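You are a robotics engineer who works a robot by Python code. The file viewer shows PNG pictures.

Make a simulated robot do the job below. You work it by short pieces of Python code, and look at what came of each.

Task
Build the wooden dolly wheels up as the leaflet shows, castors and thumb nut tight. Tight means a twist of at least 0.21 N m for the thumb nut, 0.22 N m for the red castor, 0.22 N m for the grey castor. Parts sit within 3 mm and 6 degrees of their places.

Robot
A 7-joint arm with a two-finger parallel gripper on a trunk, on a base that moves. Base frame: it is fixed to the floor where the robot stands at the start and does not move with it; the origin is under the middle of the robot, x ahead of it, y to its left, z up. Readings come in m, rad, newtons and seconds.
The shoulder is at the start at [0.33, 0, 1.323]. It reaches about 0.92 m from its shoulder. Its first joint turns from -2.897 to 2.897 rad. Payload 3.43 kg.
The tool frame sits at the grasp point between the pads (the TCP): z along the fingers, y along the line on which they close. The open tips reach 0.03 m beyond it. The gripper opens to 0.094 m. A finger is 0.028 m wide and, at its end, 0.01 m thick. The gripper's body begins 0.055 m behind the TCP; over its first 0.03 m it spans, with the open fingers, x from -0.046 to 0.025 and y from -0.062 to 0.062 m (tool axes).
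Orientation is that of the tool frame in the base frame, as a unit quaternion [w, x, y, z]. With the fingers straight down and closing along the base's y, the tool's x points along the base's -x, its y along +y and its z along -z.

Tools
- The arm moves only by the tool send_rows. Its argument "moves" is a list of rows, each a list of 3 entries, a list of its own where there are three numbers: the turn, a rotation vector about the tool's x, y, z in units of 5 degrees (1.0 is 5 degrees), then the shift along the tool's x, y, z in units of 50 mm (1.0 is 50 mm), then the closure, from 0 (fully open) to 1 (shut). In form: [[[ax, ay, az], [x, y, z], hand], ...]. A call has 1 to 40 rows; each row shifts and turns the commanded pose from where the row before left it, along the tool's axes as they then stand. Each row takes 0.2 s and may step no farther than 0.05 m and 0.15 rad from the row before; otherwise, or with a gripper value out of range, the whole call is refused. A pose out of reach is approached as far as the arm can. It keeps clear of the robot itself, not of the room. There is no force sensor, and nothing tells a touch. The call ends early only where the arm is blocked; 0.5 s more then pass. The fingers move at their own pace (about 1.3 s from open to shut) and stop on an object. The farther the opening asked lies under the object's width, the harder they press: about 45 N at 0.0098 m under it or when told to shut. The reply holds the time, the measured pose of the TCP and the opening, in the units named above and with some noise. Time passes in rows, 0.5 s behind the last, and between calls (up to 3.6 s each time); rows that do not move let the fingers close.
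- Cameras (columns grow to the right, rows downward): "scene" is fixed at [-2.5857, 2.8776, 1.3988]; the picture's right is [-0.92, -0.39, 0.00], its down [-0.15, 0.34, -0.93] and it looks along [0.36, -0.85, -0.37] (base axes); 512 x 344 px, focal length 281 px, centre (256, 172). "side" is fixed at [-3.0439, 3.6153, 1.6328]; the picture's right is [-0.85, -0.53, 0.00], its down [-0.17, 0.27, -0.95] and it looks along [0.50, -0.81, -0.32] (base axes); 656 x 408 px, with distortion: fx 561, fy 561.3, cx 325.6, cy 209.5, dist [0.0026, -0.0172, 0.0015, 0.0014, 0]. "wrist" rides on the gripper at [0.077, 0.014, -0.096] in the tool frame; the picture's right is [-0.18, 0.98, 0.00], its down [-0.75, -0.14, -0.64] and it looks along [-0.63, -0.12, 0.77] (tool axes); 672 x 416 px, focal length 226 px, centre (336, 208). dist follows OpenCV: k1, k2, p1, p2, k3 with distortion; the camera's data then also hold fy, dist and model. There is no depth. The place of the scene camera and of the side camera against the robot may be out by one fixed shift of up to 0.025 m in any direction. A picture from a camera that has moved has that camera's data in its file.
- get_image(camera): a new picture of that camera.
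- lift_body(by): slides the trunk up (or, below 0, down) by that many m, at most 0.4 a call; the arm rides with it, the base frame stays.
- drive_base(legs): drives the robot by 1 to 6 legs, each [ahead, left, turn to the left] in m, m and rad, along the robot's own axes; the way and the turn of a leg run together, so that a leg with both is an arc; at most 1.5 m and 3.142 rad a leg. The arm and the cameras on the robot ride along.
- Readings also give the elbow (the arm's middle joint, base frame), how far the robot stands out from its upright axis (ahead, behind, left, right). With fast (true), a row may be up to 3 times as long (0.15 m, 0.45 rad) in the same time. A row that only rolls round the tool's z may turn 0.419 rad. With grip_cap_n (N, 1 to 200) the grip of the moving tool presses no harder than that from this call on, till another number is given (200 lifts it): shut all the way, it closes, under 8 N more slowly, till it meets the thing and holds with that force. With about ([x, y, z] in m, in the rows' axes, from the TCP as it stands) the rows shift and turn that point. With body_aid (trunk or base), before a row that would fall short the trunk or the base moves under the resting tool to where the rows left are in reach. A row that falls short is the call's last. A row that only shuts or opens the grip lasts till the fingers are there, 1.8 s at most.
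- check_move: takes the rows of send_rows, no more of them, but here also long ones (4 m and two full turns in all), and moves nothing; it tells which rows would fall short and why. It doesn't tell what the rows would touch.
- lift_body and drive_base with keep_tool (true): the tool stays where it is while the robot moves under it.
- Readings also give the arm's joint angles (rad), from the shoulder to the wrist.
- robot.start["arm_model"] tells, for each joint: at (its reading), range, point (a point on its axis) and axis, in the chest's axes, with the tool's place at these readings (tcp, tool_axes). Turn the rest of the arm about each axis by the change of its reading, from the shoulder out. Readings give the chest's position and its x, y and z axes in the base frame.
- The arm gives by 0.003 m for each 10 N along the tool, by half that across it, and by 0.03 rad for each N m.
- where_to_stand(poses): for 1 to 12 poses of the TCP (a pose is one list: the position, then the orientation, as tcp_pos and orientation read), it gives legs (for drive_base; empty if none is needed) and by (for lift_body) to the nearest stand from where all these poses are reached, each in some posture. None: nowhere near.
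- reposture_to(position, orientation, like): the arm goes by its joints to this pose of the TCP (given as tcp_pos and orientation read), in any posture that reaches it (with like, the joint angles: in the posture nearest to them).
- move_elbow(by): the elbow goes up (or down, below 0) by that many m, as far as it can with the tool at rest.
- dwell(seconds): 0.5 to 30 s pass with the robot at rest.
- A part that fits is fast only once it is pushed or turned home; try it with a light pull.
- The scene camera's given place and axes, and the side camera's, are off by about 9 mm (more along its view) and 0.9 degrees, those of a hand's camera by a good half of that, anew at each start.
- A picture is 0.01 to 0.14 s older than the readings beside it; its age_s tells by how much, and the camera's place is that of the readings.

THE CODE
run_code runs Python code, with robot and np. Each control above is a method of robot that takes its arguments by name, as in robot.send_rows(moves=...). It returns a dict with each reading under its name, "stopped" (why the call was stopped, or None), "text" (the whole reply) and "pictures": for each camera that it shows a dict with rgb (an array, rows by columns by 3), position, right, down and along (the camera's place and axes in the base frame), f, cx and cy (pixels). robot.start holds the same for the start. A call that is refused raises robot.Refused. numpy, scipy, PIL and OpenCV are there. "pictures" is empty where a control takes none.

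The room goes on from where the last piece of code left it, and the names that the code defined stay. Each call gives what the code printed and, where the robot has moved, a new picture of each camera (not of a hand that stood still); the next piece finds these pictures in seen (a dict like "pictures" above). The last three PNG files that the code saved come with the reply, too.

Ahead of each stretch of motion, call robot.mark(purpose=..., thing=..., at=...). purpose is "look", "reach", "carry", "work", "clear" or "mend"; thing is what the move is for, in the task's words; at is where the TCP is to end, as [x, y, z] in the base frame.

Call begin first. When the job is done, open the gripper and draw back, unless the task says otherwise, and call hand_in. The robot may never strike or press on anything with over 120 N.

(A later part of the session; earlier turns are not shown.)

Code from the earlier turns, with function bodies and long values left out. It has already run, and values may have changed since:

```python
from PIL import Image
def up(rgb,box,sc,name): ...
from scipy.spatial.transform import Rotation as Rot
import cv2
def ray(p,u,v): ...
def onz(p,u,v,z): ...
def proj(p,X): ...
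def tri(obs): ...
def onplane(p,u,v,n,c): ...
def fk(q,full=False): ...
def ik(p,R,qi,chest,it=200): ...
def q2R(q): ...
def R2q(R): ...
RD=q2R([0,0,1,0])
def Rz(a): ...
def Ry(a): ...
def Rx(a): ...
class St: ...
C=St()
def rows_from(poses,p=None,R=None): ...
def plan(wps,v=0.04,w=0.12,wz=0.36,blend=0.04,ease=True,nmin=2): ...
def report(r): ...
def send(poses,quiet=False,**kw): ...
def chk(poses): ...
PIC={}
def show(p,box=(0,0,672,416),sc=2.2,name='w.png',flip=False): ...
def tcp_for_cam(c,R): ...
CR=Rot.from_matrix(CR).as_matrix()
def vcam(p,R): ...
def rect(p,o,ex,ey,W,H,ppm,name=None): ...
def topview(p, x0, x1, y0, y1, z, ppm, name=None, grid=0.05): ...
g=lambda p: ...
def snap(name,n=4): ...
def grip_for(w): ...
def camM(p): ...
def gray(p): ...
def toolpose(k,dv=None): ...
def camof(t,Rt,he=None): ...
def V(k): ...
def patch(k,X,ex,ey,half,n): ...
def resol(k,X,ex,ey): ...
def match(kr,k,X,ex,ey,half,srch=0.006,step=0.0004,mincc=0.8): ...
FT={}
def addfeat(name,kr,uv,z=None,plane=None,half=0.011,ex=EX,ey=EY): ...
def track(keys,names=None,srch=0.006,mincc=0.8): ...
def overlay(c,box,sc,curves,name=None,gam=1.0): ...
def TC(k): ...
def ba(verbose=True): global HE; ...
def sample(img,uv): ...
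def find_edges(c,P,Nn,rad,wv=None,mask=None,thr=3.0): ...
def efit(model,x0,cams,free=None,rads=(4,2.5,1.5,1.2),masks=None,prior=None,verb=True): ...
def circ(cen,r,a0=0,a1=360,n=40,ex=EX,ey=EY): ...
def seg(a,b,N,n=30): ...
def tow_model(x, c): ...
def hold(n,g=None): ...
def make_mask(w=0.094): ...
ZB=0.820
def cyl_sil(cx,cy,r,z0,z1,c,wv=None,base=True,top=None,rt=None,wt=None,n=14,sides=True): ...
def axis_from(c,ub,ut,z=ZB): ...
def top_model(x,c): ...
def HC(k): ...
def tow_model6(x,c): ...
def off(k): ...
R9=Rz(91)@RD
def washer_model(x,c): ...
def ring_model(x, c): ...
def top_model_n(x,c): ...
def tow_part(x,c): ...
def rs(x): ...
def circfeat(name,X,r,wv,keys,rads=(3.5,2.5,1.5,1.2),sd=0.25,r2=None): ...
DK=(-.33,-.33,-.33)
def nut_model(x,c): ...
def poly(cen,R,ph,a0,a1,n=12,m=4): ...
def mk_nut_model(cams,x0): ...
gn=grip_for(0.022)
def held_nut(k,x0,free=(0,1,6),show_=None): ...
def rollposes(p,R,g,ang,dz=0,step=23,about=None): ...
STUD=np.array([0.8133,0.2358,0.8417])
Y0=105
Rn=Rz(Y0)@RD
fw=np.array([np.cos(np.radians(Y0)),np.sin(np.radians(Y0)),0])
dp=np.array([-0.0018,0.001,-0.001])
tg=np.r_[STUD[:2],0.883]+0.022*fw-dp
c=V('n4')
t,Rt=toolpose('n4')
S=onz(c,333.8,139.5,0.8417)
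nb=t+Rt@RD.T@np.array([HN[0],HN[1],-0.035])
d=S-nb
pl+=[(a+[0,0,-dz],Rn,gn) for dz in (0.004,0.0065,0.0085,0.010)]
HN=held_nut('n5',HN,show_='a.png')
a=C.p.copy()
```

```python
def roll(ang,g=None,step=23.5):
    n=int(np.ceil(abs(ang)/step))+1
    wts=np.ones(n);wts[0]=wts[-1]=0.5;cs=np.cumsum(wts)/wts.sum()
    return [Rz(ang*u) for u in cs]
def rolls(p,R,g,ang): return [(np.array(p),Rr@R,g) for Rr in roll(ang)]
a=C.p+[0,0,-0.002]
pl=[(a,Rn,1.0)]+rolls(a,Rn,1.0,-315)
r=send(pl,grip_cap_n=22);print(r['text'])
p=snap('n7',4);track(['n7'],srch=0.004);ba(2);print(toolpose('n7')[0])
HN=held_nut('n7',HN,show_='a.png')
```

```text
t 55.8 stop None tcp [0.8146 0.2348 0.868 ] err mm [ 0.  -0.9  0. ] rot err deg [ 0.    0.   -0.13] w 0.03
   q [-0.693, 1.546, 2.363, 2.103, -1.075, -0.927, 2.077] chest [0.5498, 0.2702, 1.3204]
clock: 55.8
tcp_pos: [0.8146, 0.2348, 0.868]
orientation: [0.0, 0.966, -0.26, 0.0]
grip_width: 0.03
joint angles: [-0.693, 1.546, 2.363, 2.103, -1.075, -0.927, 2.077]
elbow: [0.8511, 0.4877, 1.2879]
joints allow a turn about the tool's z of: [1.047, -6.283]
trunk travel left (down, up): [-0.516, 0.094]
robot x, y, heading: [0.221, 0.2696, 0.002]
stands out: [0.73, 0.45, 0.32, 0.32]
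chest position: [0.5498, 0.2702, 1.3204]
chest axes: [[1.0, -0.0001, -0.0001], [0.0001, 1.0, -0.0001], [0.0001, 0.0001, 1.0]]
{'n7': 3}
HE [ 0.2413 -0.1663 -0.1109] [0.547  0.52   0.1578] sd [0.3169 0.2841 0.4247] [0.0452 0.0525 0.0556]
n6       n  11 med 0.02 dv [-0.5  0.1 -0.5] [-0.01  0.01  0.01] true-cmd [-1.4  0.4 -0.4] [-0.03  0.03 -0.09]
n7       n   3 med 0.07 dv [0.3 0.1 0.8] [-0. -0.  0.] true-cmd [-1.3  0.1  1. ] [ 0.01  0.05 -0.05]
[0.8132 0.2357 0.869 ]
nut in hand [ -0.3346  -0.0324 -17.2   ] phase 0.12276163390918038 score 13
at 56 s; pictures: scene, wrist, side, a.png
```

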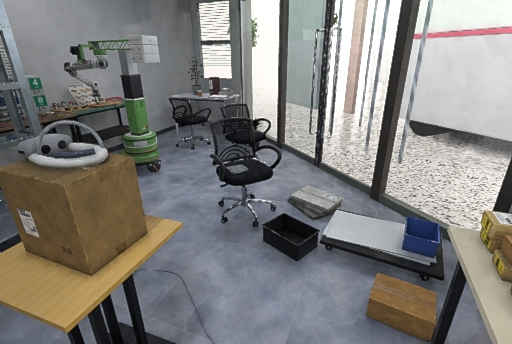

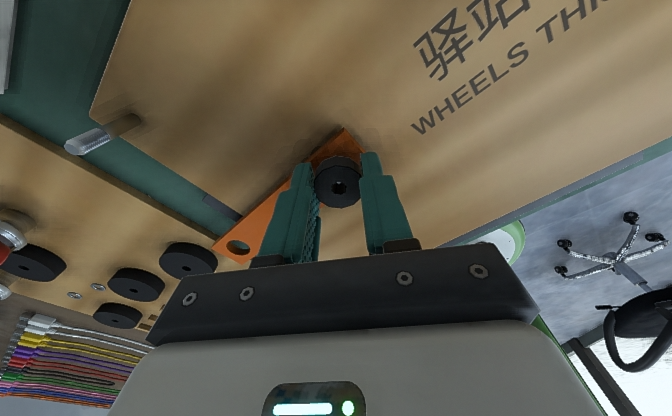

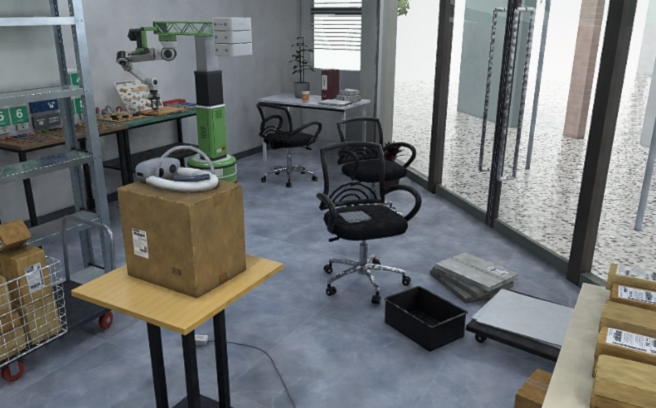

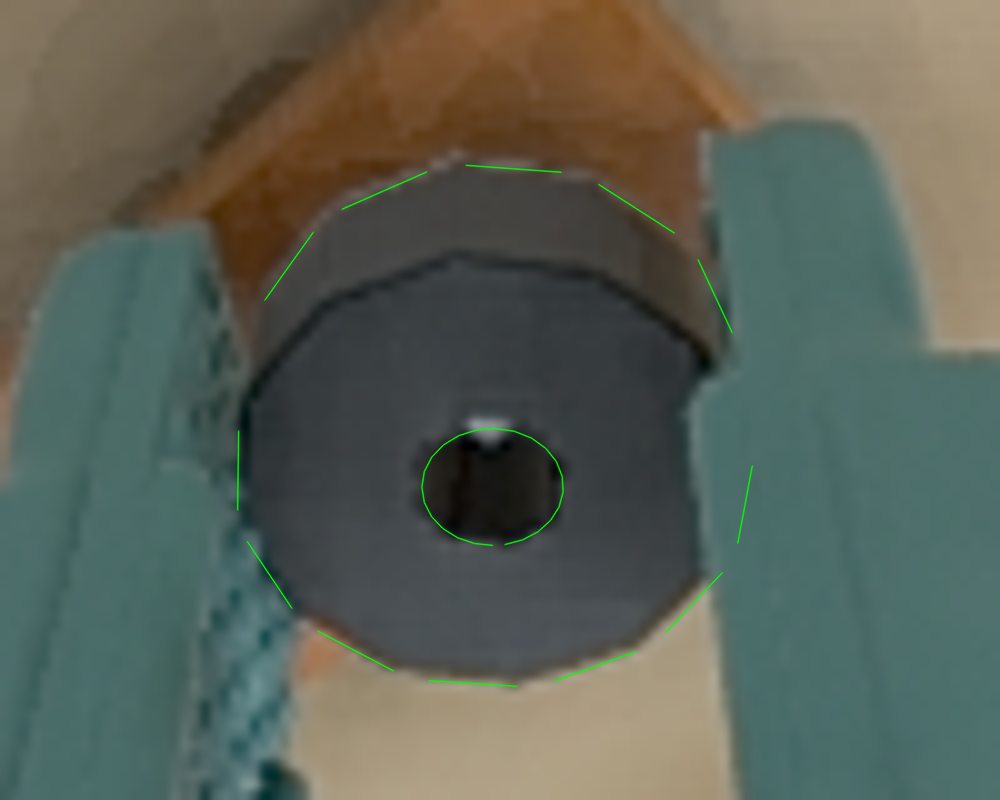

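```python
m=np.zeros((416,672),np.uint8);cv2.fillPoly(m,[np.array([(412,45),(470,14),(600,12),(425,135),(410,125)])],1)
cs=cv2.goodFeaturesToTrack(gray(PIC['n7']),16,0.03,14,mask=m,blockSize=7)[:,0]
for i,c_ in enumerate(cs):addfeat('ty%d'%i,'n7',c_+.5,z=0.82,half=0.006)
track(['n5','n6','w1f','w1g','rack1','ov1'],names=['ty%d'%i for i in range(16)],srch=0.003)
def cycle(back,fwd,gopen,up=0.0,press=0.0011,cap=22,**kw):
    a=C.p+[0,0,up];pl=[(C.p.copy(),C.R,gopen)] if up==0 else [(a,C.R,C.g),(a,C.R,gopen)]
    pl+=rolls(a,C.R,gopen,back);R1=pl[-1][1]
    pl+=[(a,R1,1.0)];b=a-[0,0,press]
    if press:pl+=[(b,R1,1.0)]
    pl+=rolls(b,R1,1.0,-fwd)
    return send(pl,grip_cap_n=cap,**kw)
r=cycle(315,330,grip_for(0.041),up=0.0012)
p=snap('n8',4);track(['n8'],srch=0.004);ba(3);print(toolpose('n8')[0])
HN=held_nut('n8',HN,show_='a.png')
```

```text
{'n5': 2, 'n6': 2, 'w1f': 3, 'w1g': 3, 'rack1': 15, 'ov1': 15}
t 64.5 stop None tcp [0.8139 0.2347 0.867 ] err mm [-0.7 -1.  -1.1] rot err deg [-0.04 -0.11 -0.03] w 0.0307
   q [-0.689, 1.541, 2.37, 2.096, -1.066, -0.92, 2.335] chest [0.5505, 0.2704, 1.324]
{'n8': 6}
HE [ 0.315  -0.1457 -0.1756] [0.5543 0.5149 0.162 ] sd [0.2984 0.2707 0.4069] [0.0428 0.0511 0.0547]
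n6       n  13 med 0.03 dv [-0.8 -0.  -0.3] [-0.01  0.02  0.02] true-cmd [-1.6  0.3 -0.3] [-0.03  0.04 -0.08]
n7       n  18 med 0.03 dv [0.1 0.  0.4] [ 0.    0.01 -0.03] true-cmd [-1.6 -0.1  0.7] [ 0.02  0.05 -0.08]
n8       n   6 med 0.05 dv [ 0.6  0.1 -0.2] [ 0.   -0.    0.03] true-cmd [-1.5  0.2 -0.7] [-0.03  0.23 -0.12]
[0.8131 0.2359 0.8674]
nut in hand [ -0.5232  -0.3568 -17.2   ] phase 13.251724439902617 score 17
at 64 s; pictures: scene, wrist, side, a.png
```

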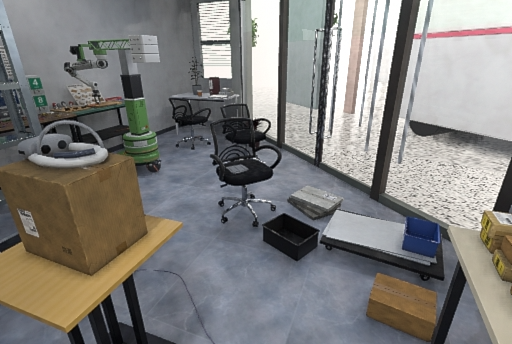

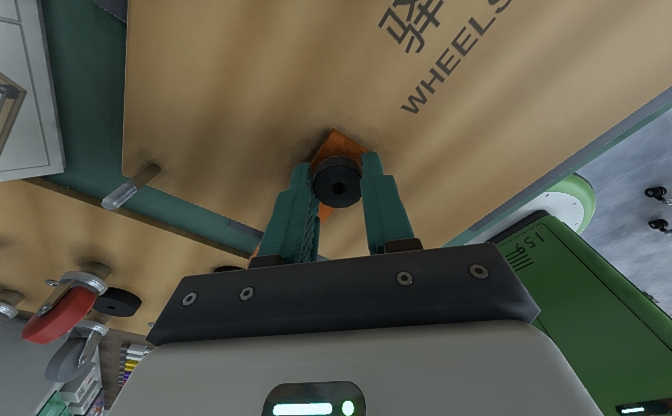

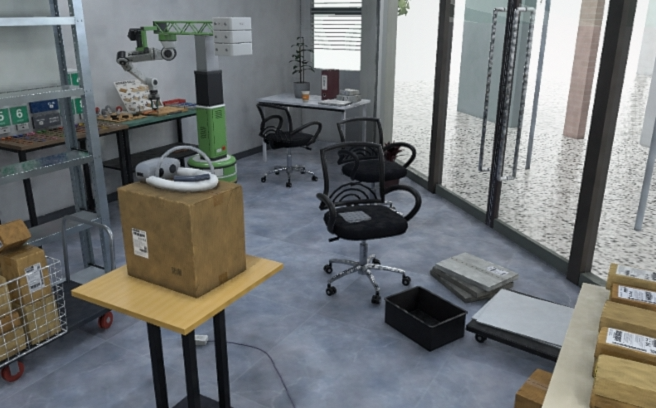

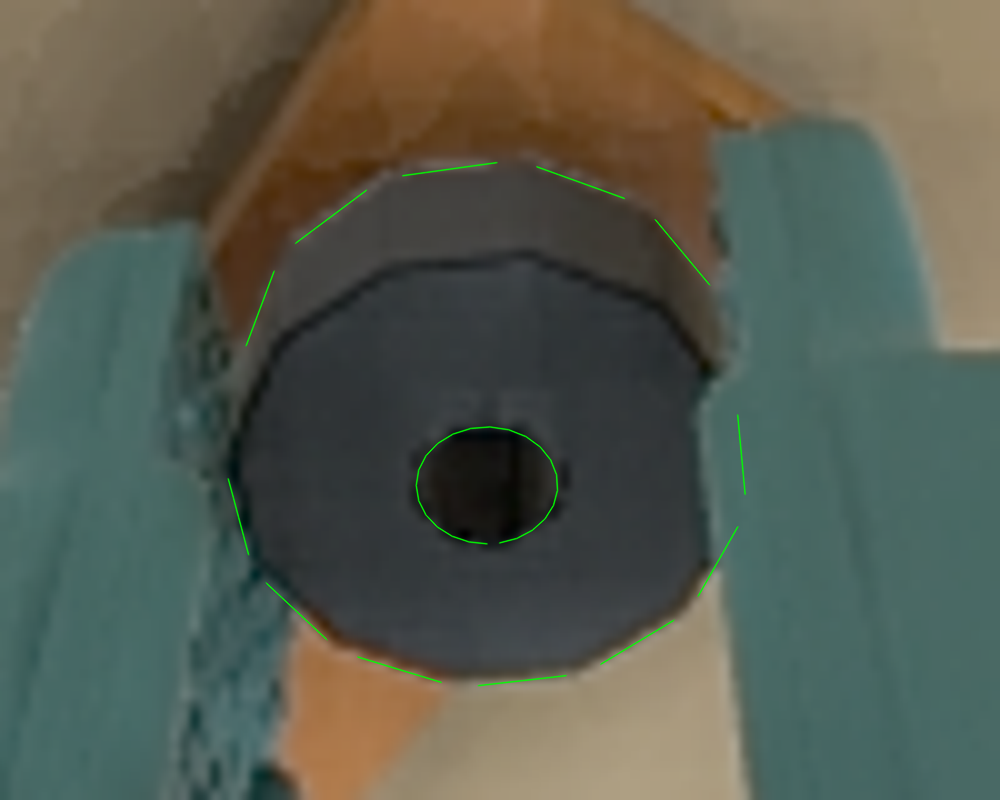

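```python
r=cycle(330,330,grip_for(0.040))
p=snap('n9',4);track(['n9'],srch=0.004);ba(3);print(toolpose('n9')[0])
HN=held_nut('n9',HN,show_='a.png')
```

```text
t 74.1 stop None tcp [0.8151 0.2349 0.8661] err mm [ 0.5 -0.8 -0.9] rot err deg [ 0.    0.   -0.03] w 0.0296
   q [-0.695, 1.536, 2.365, 2.096, -1.068, -0.93, 2.34] chest [0.5506, 0.2701, 1.3219]
{'n9': 6}
HE [ 0.3704 -0.1406 -0.2286] [0.5549 0.5149 0.1662] sd [0.2943 0.2671 0.4055] [0.0427 0.0511 0.0546]
n7       n  18 med 0.03 dv [-0.1 -0.   0.4] [ 0.    0.01 -0.02] true-cmd [-1.7 -0.1  0.7] [ 0.02  0.05 -0.08]
n8       n   6 med 0.04 dv [ 0.4  0.1 -0.2] [ 0.   -0.    0.04] true-cmd [-1.6  0.2 -0.8] [-0.03  0.23 -0.11]
n9       n   6 med 0.07 dv [0.9 0.1 0.2] [-0.   -0.   -0.03] true-cmd [-1.7  0.  -1. ] [ 0.11  0.17 -0.02]
[0.8128 0.2357 0.866 ]
nut in hand [ -0.0043  -0.2801 -17.2   ] phase 12.403367164760102 score 14
at 74 s; pictures: scene, wrist, side, a.png
```

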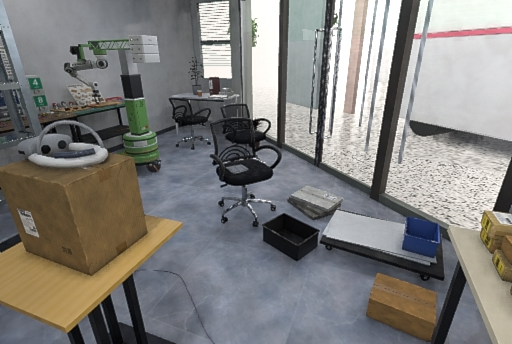

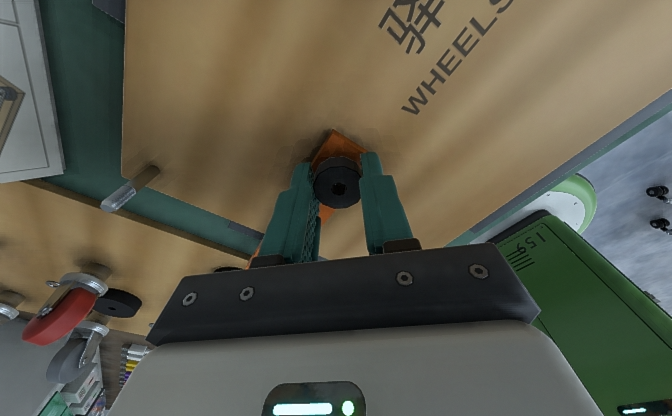

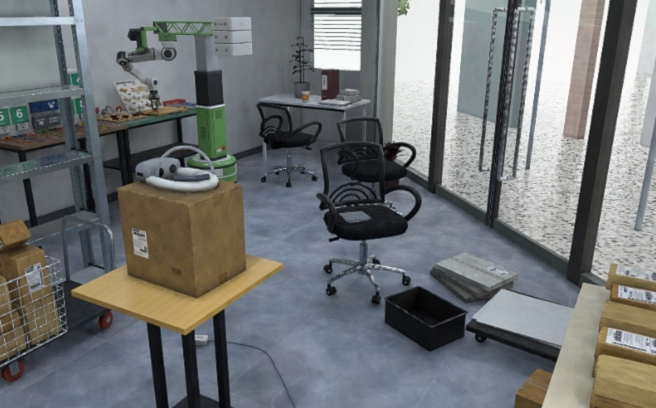

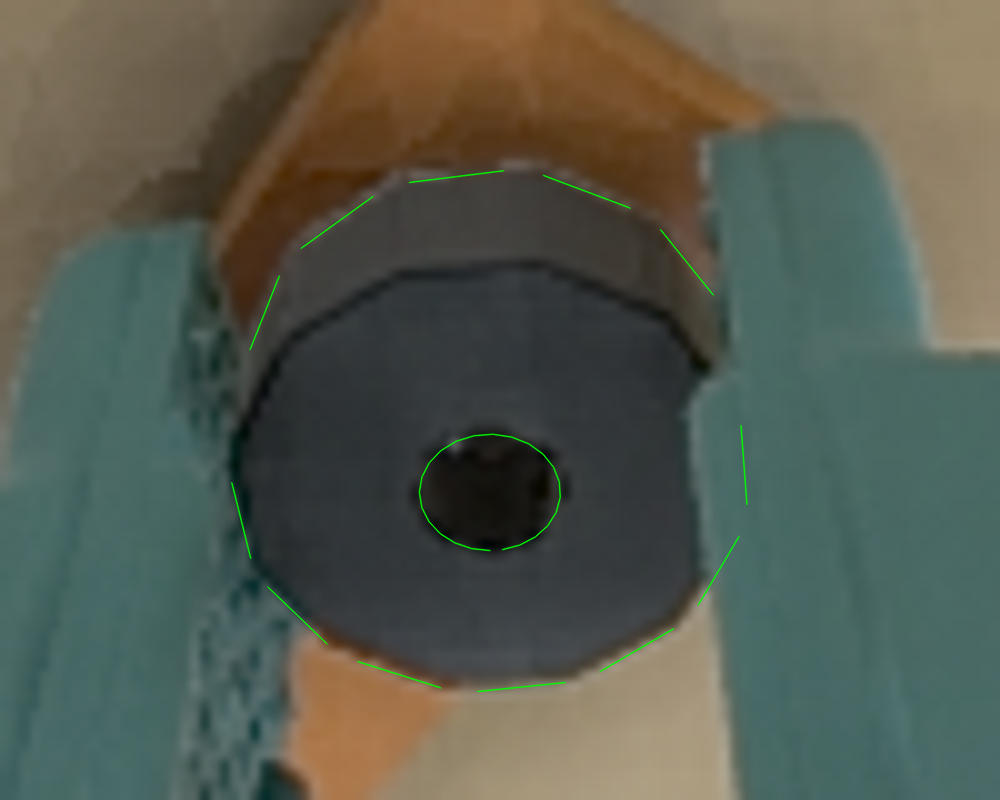

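```python
def nut_top(k):
    c=V(k);mk=make_mask(PIC[k]['w']);t,Rt=toolpose(k)
    def md(x,c_):
        d=c_['position'][:2]-STUD[:2];a=np.degrees(np.arctan2(d[1],d[0]))
        return [circ([x[0],x[1],x[2]],x[3],0,350,30)+(DK,)]
    x=efit(md,[t[0],t[1],t[2]-0.0172,0.0043],[c],free=[0,1,3],rads=(2.5,1.5,1.2),verb=False)
    uv=proj(c,x[:3]);o,d=ray(c,*uv);tt=((STUD-o)[:2]@d[:2])/(d[:2]@d[:2]);X=o+tt*d
    return uv,X,t
for k in ('n3','n4','n5','n6','n7','n8','n9'):print(k,*nut_top(k))
ims=[overlay(V(k),(300,120,380,215),4.5,[],gam=0.55) for k in ('n6','n7','n8','n9')]
Image.fromarray(np.hstack(ims)).save('a.png')
```

```text
n3 [339.0906 188.8387] [0.9811 0.2095 1.1582] [1.0165 0.4368 0.8421]
n4 [339.2874 188.8411] [0.8097 0.2355 0.8958] [0.8079 0.2559 0.8838]
n5 [339.0171 189.3531] [0.8135 0.2358 0.8565] [0.8132 0.2362 0.873 ]
n6 [338.965  189.0618] [0.8131 0.2358 0.8526] [0.8128 0.2359 0.8698]
n7 [339.0137 188.675 ] [0.8132 0.2356 0.8512] [0.8128 0.2356 0.8687]
n8 [338.4326 188.7818] [0.8136 0.236  0.85  ] [0.813  0.2359 0.8673]
n9 [338.7676 189.203 ] [0.8132 0.2358 0.8491] [0.8128 0.2357 0.866 ]
at 74 s; pictures: a.png
```

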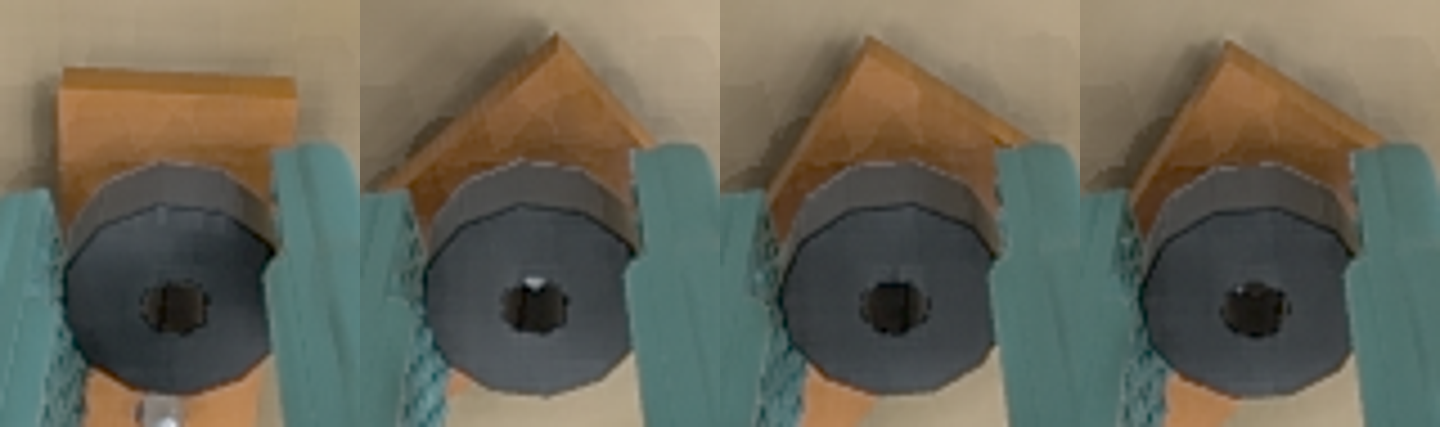

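```python
def lag(k):
    p=PIC[k];M=camM(p);Rt=M@CR.T
    a=np.degrees(Rot.from_matrix(Rt@p['cR'].T).as_rotvec())[2];b=np.degrees(Rot.from_matrix(p['R']@p['cR'].T).as_rotvec())[2]
    t,Rb_=toolpose(k);c_=np.degrees(Rot.from_matrix(Rb_@p['cR'].T).as_rotvec())[2]
    print(k,'lag deg: cam %.2f read %.2f adj %.2f'%(a,b,c_),'w',p['w']);return c_
r=cycle(330,180,grip_for(0.040),press=0.0008)
p=snap('n10',3);lag('n10');HN=held_nut('n10',HN,show_='a.png')
if lag('n10')<0.3:
    r=send(rolls(C.p,C.R,1.0,-150))
    p=snap('n11',3);track(['n11'],srch=0.004);ba(1);lag('n11');print(nut_top('n11'));HN=held_nut('n11',HN,show_='b.png')
```

```text
t 81.9 stop None tcp [0.8145 0.2344 0.8664] err mm [-0.1 -1.3  0.2] rot err deg [-0.02  0.16  0.11] w 0.0297
   q [-0.916, 1.333, 2.203, 2.107, -1.009, -1.187, -0.07] chest [0.5499, 0.2696, 1.3214]
n10 lag deg: cam -0.00 read 0.11 adj -0.00 w 0.0297
nut in hand [ -0.4489  -0.2306 -17.2   ] phase 14.150391294555032 score 16
n10 lag deg: cam -0.00 read 0.11 adj -0.00 w 0.0297
t 83.9 stop None tcp [0.8151 0.2357 0.8658] err mm [ 0.5  0.  -0.4] rot err deg [ 0.09  0.21 -0.03] w 0.0297
   q [-0.712, 1.527, 2.349, 2.101, -1.072, -0.948, 2.358] chest [0.5492, 0.2704, 1.3187]
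{'n11': 6}
HE [ 0.3311 -0.1141 -0.2131] [0.5527 0.5157 0.1626] sd [0.2907 0.2639 0.4044] [0.0427 0.051  0.0546]
n11      n   6 med 0.04 dv [-0.6 -0.7  0.4] [-0.01  0.   -0.02] true-cmd [-1.3 -0.2 -0.1] [-0.03  0.15 -0.05]
n11 lag deg: cam -0.03 read -0.03 adj -0.05 w 0.0297
(array([338.9572, 188.7535]), array([0.8133, 0.2358, 0.8481]), array([0.8132, 0.2355, 0.8661]))
nut in hand [ -0.4498  -0.2433 -17.2   ] phase 0.6541603169311332 score 9
at 84 s; pictures: scene, wrist, side, a.png, b.png
```

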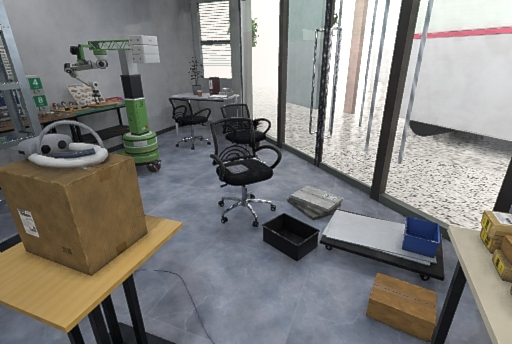

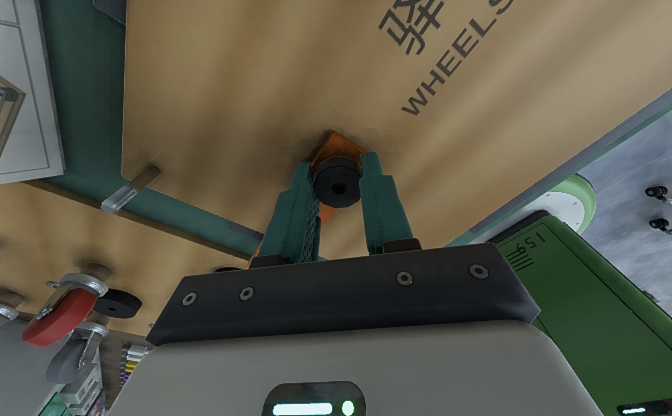

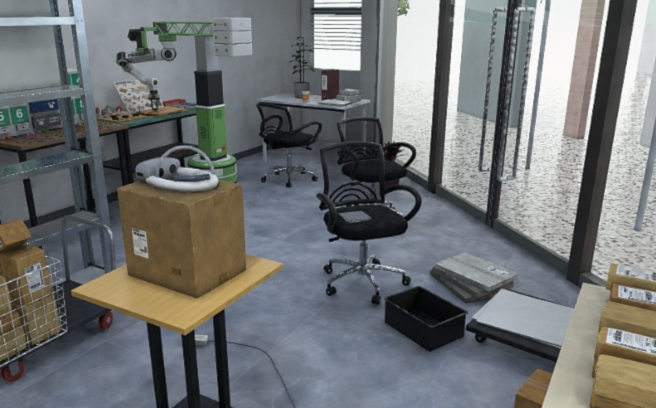

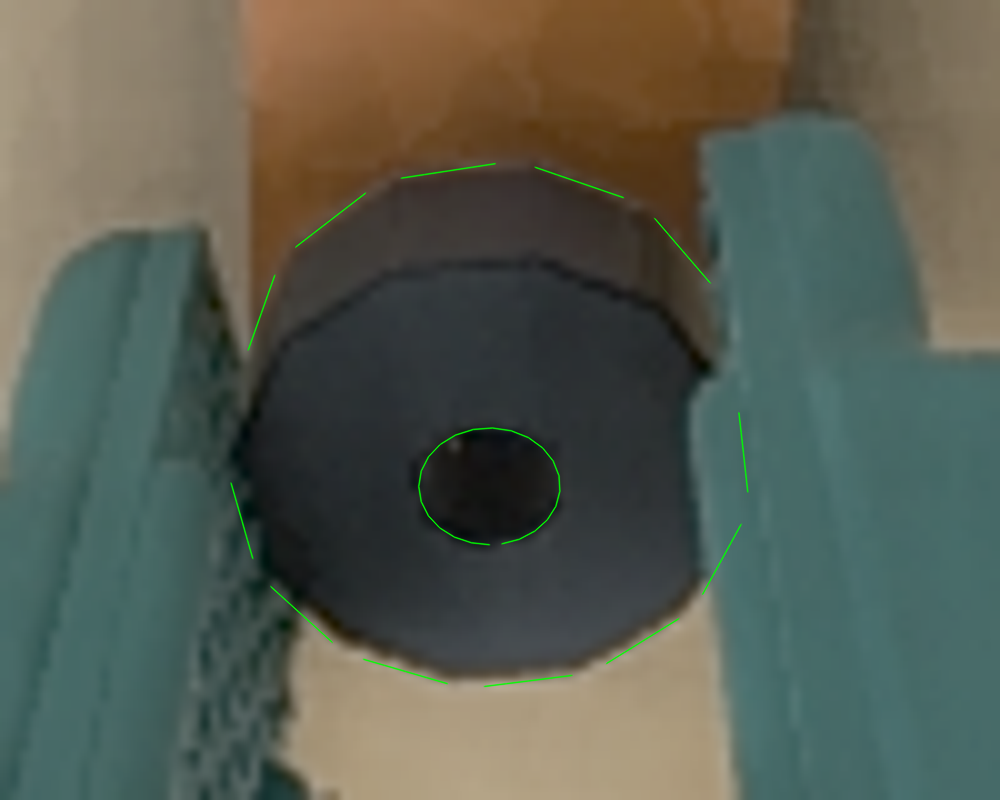

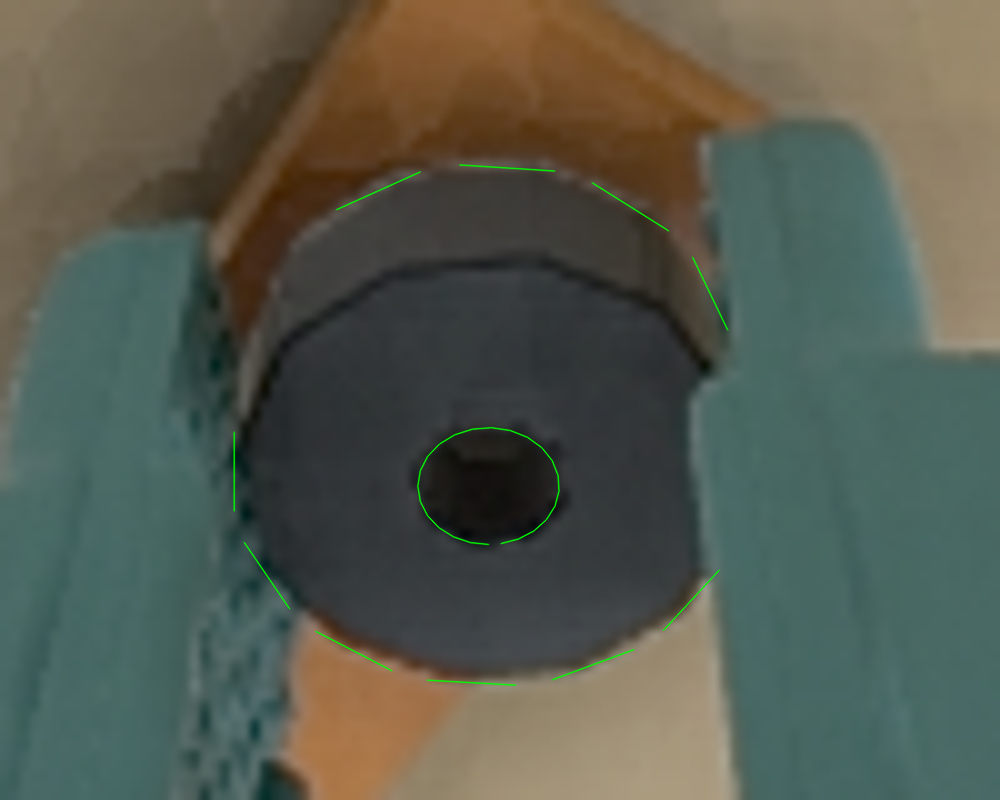

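```python
r=cycle(330,110,grip_for(0.040),press=0.0005)
p=snap('n12',3);lg=lag('n12');ks=['n12']
for i in range(2):
    if lg>0.25:break
    r=send(rolls(C.p,C.R,1.0,-110));k='n12%d'%i;snap(k,3);lg=lag(k);ks.append(k)
Image.fromarray(np.hstack([overlay(V(k),(300,130,380,215),6,[],gam=0.55) for k in ks])).save('a.png')
```

```text
t 91.8 stop None tcp [0.8146 0.236  0.8662] err mm [0.  0.3 0.5] rot err deg [-0.1   0.23 -0.16] w 0.0296
   q [-1.168, 1.044, 2.053, 2.119, -0.881, -1.491, -1.023] chest [0.5496, 0.2699, 1.3216]
n12 lag deg: cam -0.14 read -0.16 adj -0.14 w 0.0296
t 93.5 stop None tcp [0.8152 0.2348 0.8639] err mm [ 0.6 -0.9 -1.8] rot err deg [-0.06  0.1   0.6 ] w 0.0311
   q [-0.801, 1.44, 2.286, 2.094, -1.044, -1.049, 0.513] chest [0.5496, 0.2699, 1.3214]
n120 lag deg: cam 0.49 read 0.60 adj 0.49 w 0.0311
at 94 s; pictures: scene, wrist, side, a.png
```

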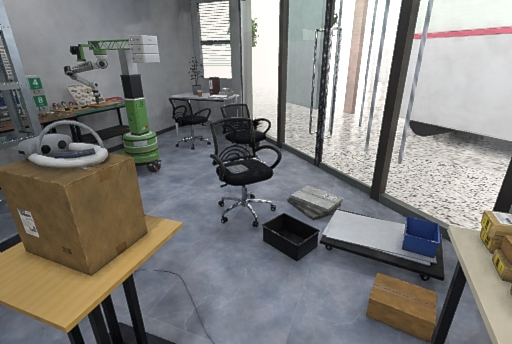

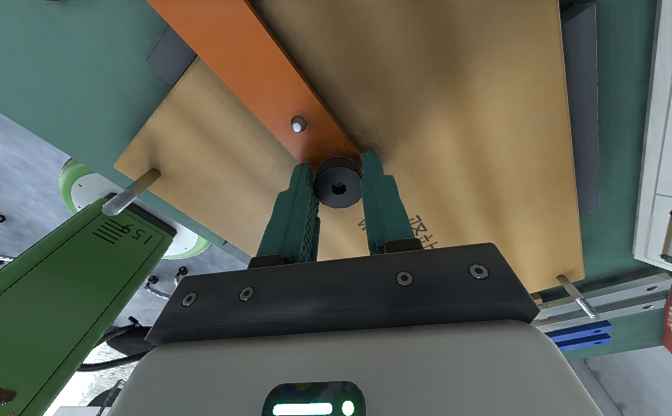

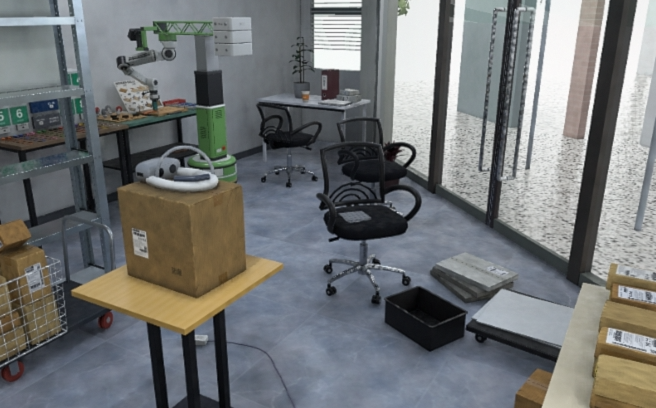

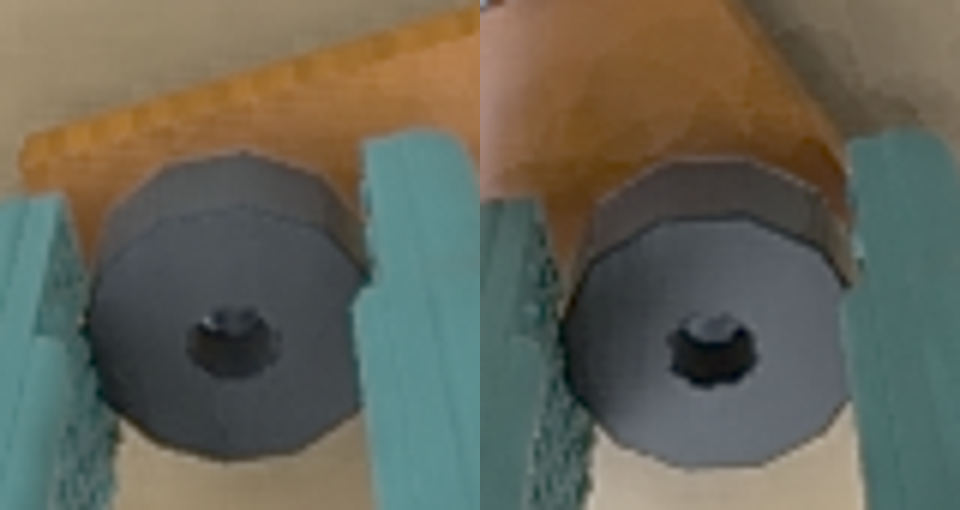

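```python
pl=[(C.p.copy(),C.R,1.0)]+[(C.p.copy(),Rz(-a)@C.R,1.0) for a in (3,7,11,14)]
r=send(pl,grip_cap_n=38)
snap('n13',3);lag('n13')
Image.fromarray(np.hstack([overlay(V(k),(300,130,380,215),6,[],gam=0.55) for k in ('n120','n13')])).save('a.png')
```

```text
t 95.3 stop None tcp [0.8152 0.2349 0.8641] err mm [ 0.6 -0.8 -1.6] rot err deg [-0.15  0.05  0.18] w 0.0303
   q [-0.749, 1.492, 2.328, 2.096, -1.056, -0.981, 0.71] chest [0.5495, 0.2697, 1.3207]
n13 lag deg: cam 0.22 read 0.18 adj 0.22 w 0.0303
at 95 s; pictures: scene, wrist, side, a.png
```

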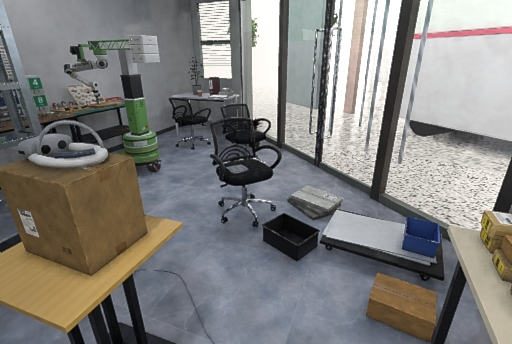

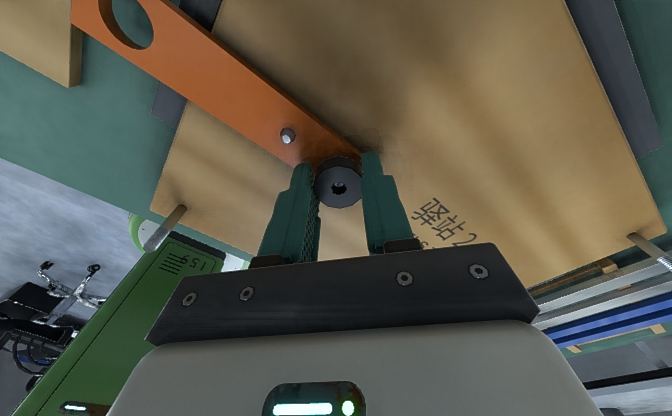

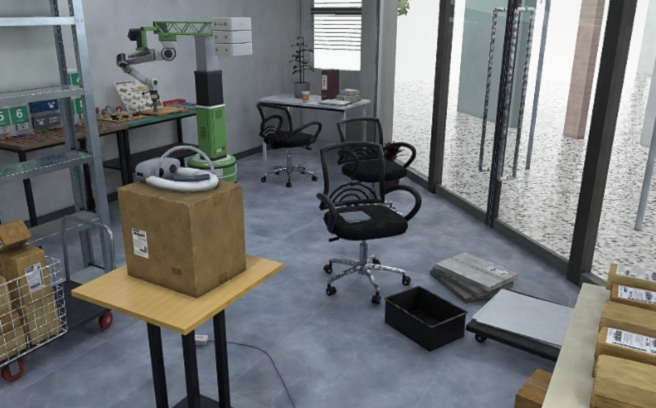

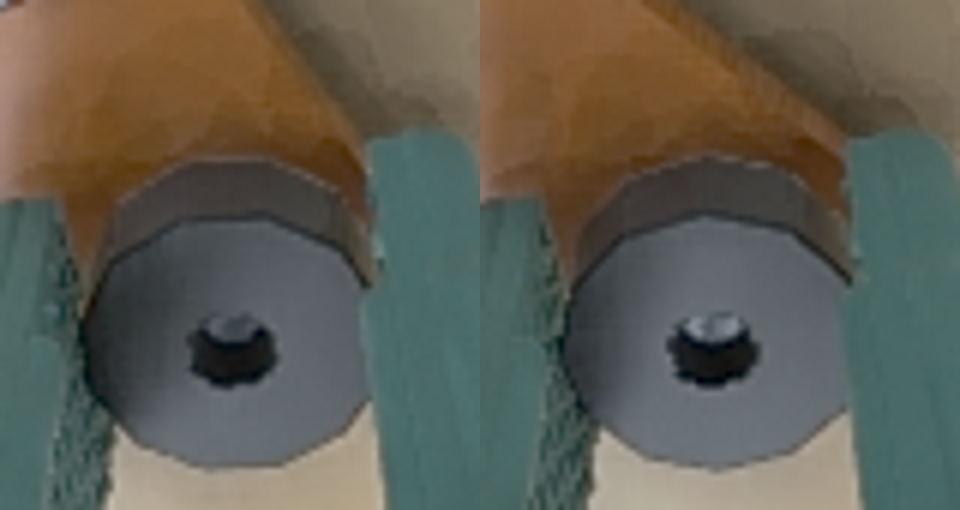

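```python
print(nut_top('n13'))
robot.mark(purpose='clear',thing='thumb nut',at=list(C.p+[0,0,0.04]))
g1=grip_for(0.042);gb=grip_for(0.072)
send(hold(1,g1),grip_cap_n=200,quiet=True)
robot.mark(purpose='reach',thing='bumper',at=[0.824,0.441,0.8415])
Rm=Rz(-90)@RD
pl=plan([(C.p+[0,0.003,0.035],C.R,g1,0.025),(np.array([0.822,0.36,0.915]),Rz(-100)@RD,gb),(np.array([0.825,0.441,0.885]),Rm,gb,0.03)])
r=send(pl)
p=snap('b1a',4);show(p,sc=2)
circfeat('B1',None,0.0046,DK,['b1a']);track(['b1a'],srch=0.004);ba(1)
```

```text
(array([338.9037, 188.3638]), array([0.8141, 0.2349, 0.8483]), array([0.8137, 0.2342, 0.8652]))
t 100.1 stop None tcp [0.8252 0.441  0.882 ] err mm [ 0.2  0.  -3. ] rot err deg [-0.24  0.24 -0.  ] w 0.0724
   q [-1.592, 1.302, 2.059, 1.983, -1.114, -1.257, 1.04] chest [0.5501, 0.269, 1.3206]
   B1 b1a [825.1 440.3   4.5] 1.0 
{'b1a': 17}
HE [ 0.5559 -0.2467 -0.2127] [0.5486 0.4702 0.1906] sd [0.2588 0.2511 0.3998] [0.0407 0.0406 0.0528]
b1a      n  18 med 0.05 dv [-0.8  0.4  0.5] [-0.05 -0.02 -0.  ] true-cmd [-1.5 -0.2 -1.7] [-0.29  0.19 -0.08]
at 100 s; pictures: scene, wrist, side, w.png
```

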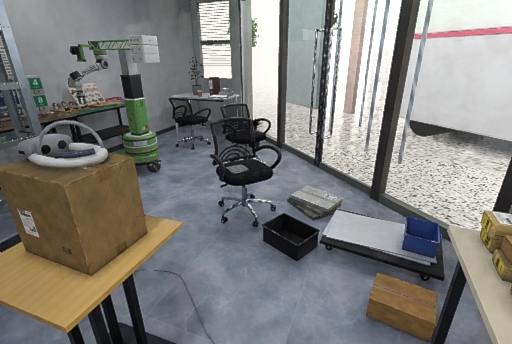

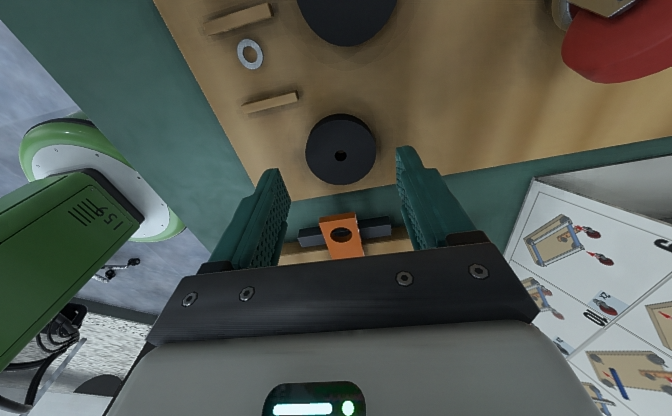

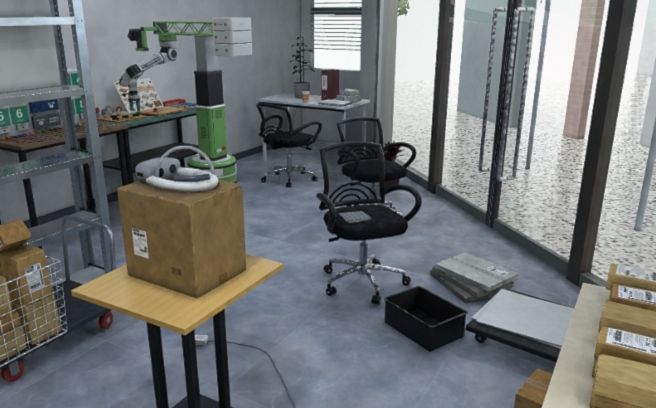

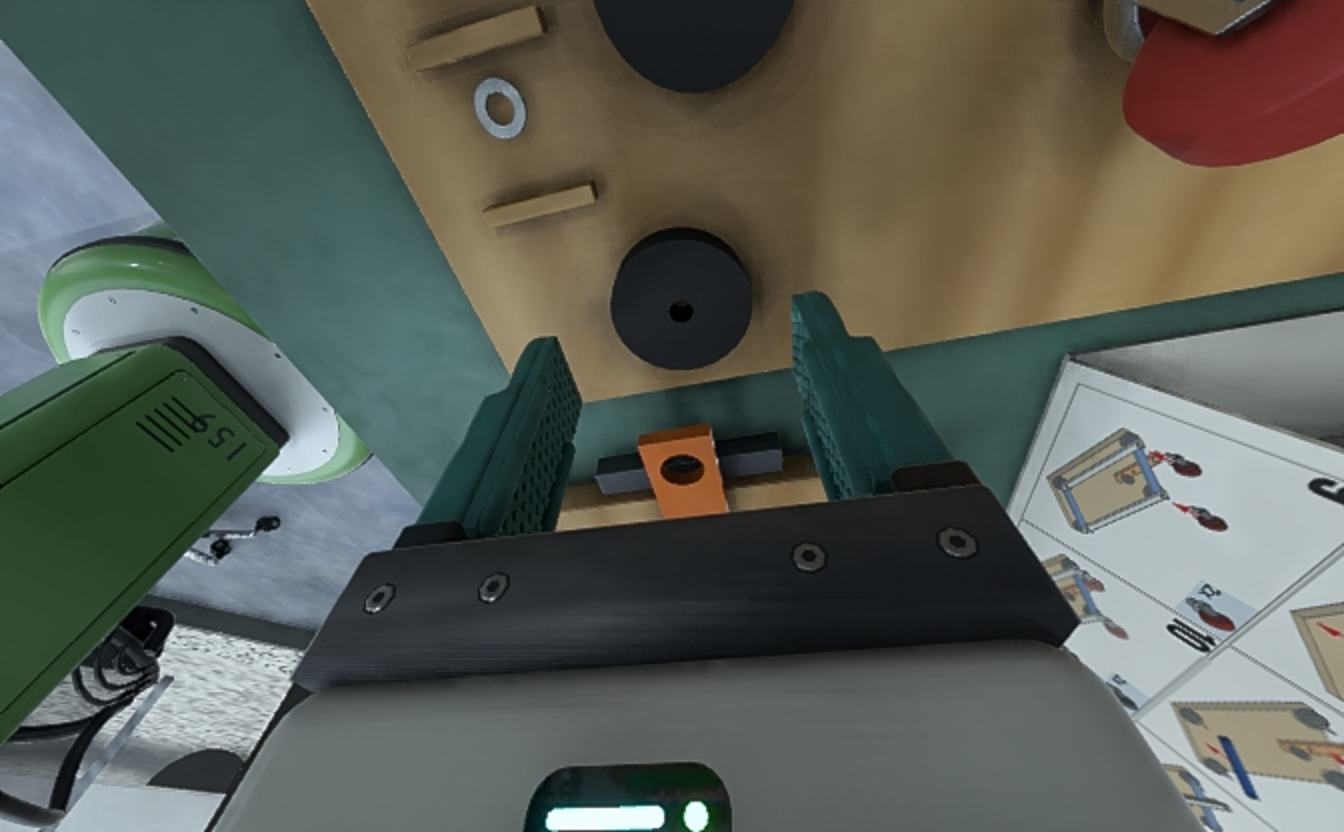

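```python
def bump_model(x,c):
    return cyl_sil(x[0],x[1],x[3],x[2]-x[5],x[2],c,wv=(-1,0,0),top='far',sides=False,n=30)+[circ(x[:3],x[4],0,350,24)+(DK,)]
ks=['b1a','w1a','w1b','n1']
BU=efit(bump_model,[*FT['B1']['X'],0.028,0.0046,0.013],[V(k) for k in ks],masks=[make_mask(PIC[k]['w']) for k in ks]);print(BU)
def stud_model(x,c):
    return cyl_sil(x[0],x[1],x[3],ZB,x[2]-0.001,c,base=True,top=None,n=20)+[cyl_sil(x[0],x[1],x[3],ZB,x[2]-0.0012,c,base=False,sides=False,top='far',rt=x[3]*0.97)[0]]
track(['n120','n13','n12','n10','w1f','w1g'],srch=0.004);ba(False)
CS={}
for nm,x0,ks in [('NL',[0.701,0.308,0.865,0.004],['tow5','tow6','tow7','w1e']),('FL',[0.921,0.3145,0.865,0.004],['tow6','tow7','n4','n5','n7','n8','n9'])]:
    cams=[V(k) for k in ks]
    x=efit(stud_model,x0,cams,masks=[make_mask(PIC[k]['w']) for k in ks],free=[0,1,2],rads=(3,2,1.5))
    x=efit(stud_model,x,cams,masks=[make_mask(PIC[k]['w']) for k in ks],rads=(1.5,1.2));print(nm,x);CS[nm]=x
    ims=[]
    for c in cams[-4:]:
        u=proj(c,[x[0],x[1],0.845]).astype(int);ims.append(overlay(c,(u[0]-45,u[1]-45,u[0]+45,u[1]+45),4,[(P,(0,255,0)) for P,N,_ in stud_model(x,c)]))
    Image.fromarray(np.hstack(ims)).save(nm+'.png')
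```

```text
code25:5: RuntimeWarning: invalid value encountered in arccos
  d=c['position'][:2]-[cx,cy];D=np.linalg.norm(d);a=np.degrees(np.arctan2(d[1],d[0]));h=np.degrees(np.arccos(min(r/D,1)))
  fit n 318 med res 0.071
[0.8241 0.4407 0.8221 0.0268 0.0045 0.0139]
{'n120': 2, 'n13': 0, 'n12': 22, 'n10': 10, 'w1f': 20, 'w1g': 15}
HE [ 0.6031 -0.2039 -0.2591] [0.5569 0.4717 0.2038] sd [0.2332 0.2301 0.3926] [0.0346 0.0351 0.0515]
  fit n 284 med res 0.346
  fit n 285 med res 0.149
NL [0.7012 0.3075 0.8645 0.0037]
  fit n 496 med res 0.309
  fit n 489 med res 0.214
FL [0.9215 0.3137 0.8645 0.0038]
at 100 s; pictures: NL.png, FL.png
```

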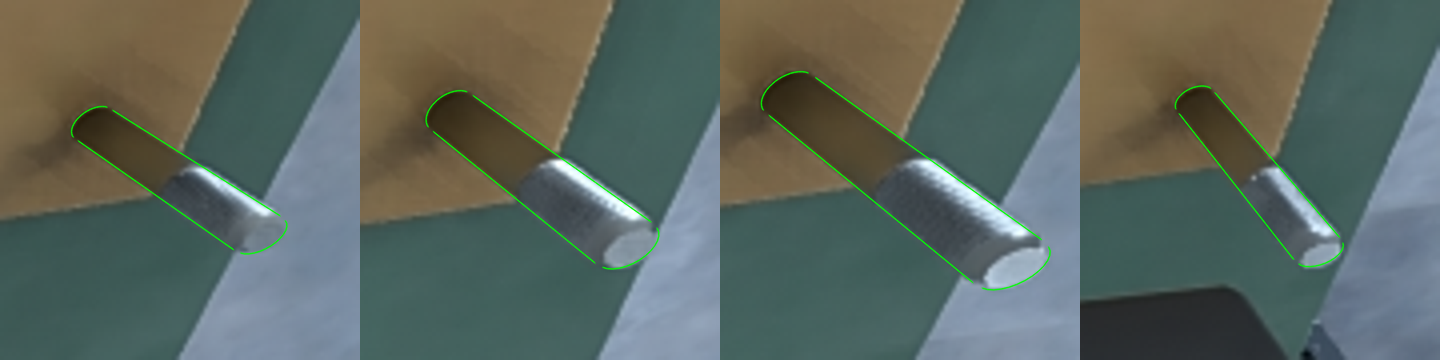

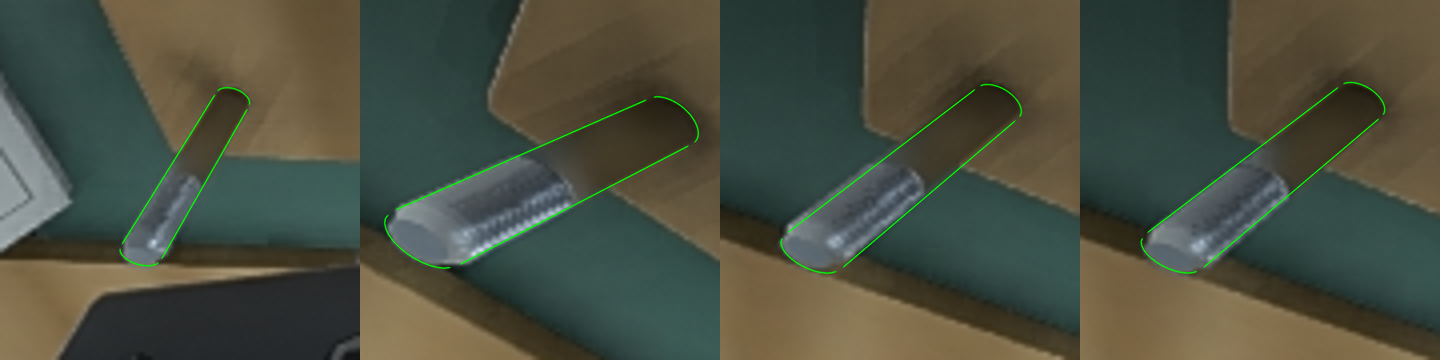

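```python
import warnings;warnings.filterwarnings('ignore')
ZS=0.8655
e1=np.array([np.cos(np.radians(1.6)),np.sin(np.radians(1.6))]);e2=np.array([e1[1],-e1[0]])
CS['NR']=np.r_[CS['NL'][:2]+0.32*e2,CS['NL'][2:]];CS['FR']=np.r_[CS['FL'][:2]+0.32*e2,CS['FL'][2:]]
def yawof(R):return np.degrees(np.arctan2(-R[1,0],-R[0,0]))
def fwd(y):return np.array([np.cos(np.radians(y)),np.sin(np.radians(y)),0])
def held_bumper(k,x0,name=None):
    hc=HC(k);mk=make_mask(PIC[k]['w'])
    def md(x,c):
        m=bump_model(x,c);return m[:2]+[circ(x[:3],x[4],0,350,24)+(DK,)]
    x=efit(md,x0,[hc],free=[0,1],masks=[mk],rads=(3,2,1.5,1.2))
    if name:overlay(hc,(270,125,410,235),6,[(P,(0,255,0)) for P,N,_ in md(x,hc)],name,gam=0.6)
    print('bumper in hand',x[:3]*1000);return x
def grab_bumper(k,X,tag):
    dp,dr=off(k);t,Rt=toolpose(k)
    tg=np.array([X[0],X[1],0.8415])-dp
    send(plan([(np.r_[tg[:2],min(C.p[2],tg[2]+0.022)],C.R,C.g,0.02),(tg,C.R,C.g,0.015)],blend=0.005)+[(tg,C.R,grip_for(0.046))])
    snap(tag,3)
    return held_bumper(tag,[0,0,-(0.8415-0.8221),0.0268,0.0045,0.0139],'a.png')
HB=grab_bumper('b1a',BU,'b1b')
robot.mark(purpose='carry',thing='bumper',at=[*CS['NL'][:2],0.854])
Y=10;Rr=Rz(Y)@RD
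tg=np.r_[CS['NL'][:2],0.9075]+0.047*fwd(42)
pl=plan([(C.p+[-0.003,-0.003,0.035],C.R,C.g,0.025),(np.array([0.79,0.40,0.91]),Rz(-55)@RD,C.g),(tg,Rr,C.g)],w=0.135);chk(pl)
r=send(pl)
snap('b1c',4);track(['b1c'],srch=0.004);ba(1)
def see_stud(k,nm,name='b.png'):
    c=V(k);mk=make_mask(PIC[k]['w']);x0=np.r_[CS[nm][:2],0.8645,0.0038]
    x=efit(stud_model,x0,[c],free=[0,1],masks=[mk],rads=(4,3,2,1.5,1.2))
    u=proj(c,[x[0],x[1],0.845]).astype(int);u=np.clip(u,[50,50],[622,366])
    overlay(c,(u[0]-50,u[1]-50,u[0]+50,u[1]+50),9,[(P,(0,255,0)) for P,N,_ in stud_model(x,c)]+[(circ([x[0],x[1],ZS],0.0031)[0],(255,0,0))],name,gam=0.8)
    print(nm,'seen',x[:2],'map',CS[nm][:2]);return x
SX=see_stud('b1c','NL')
```

```text
t 102.2 stop None tcp [0.8256 0.4401 0.8404] err mm [ 0.  -0.8 -2.7] rot err deg [-0.24  0.24  0.16] w 0.052
   q [-1.58, 1.237, 2.112, 1.895, -1.054, -1.206, 1.063] chest [0.5501, 0.2691, 1.3206]
  fit n 69 med res 0.073
bumper in hand [ -0.2747  -0.3741 -19.4   ]
every row is in reach
t 105.9 stop None tcp [0.7364 0.3385 0.9061] err mm [ 0.2 -0.4 -1.4] rot err deg [-0.1  -0.12 -0.24] w 0.052
   q [-1.96, 0.902, 2.096, 2.395, -0.764, -1.758, -0.714] chest [0.5508, 0.2702, 1.3221]
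{'b1c': 33}
HE [ 0.6056 -0.1562 -0.2779] [0.5721 0.462  0.2109] sd [0.2288 0.2258 0.3908] [0.0331 0.0348 0.0495]
b1c      n  33 med 0.04 dv [0.5 0.2 1.2] [-0.06 -0.07  0.04] true-cmd [-1.7  0.8 -0.6] [-0.11 -0.06 -0.22]
  fit n 71 med res 0.181
NL seen [0.701  0.3075] map [0.7012 0.3075]
at 106 s; pictures: scene, wrist, side, a.png, b.png
```

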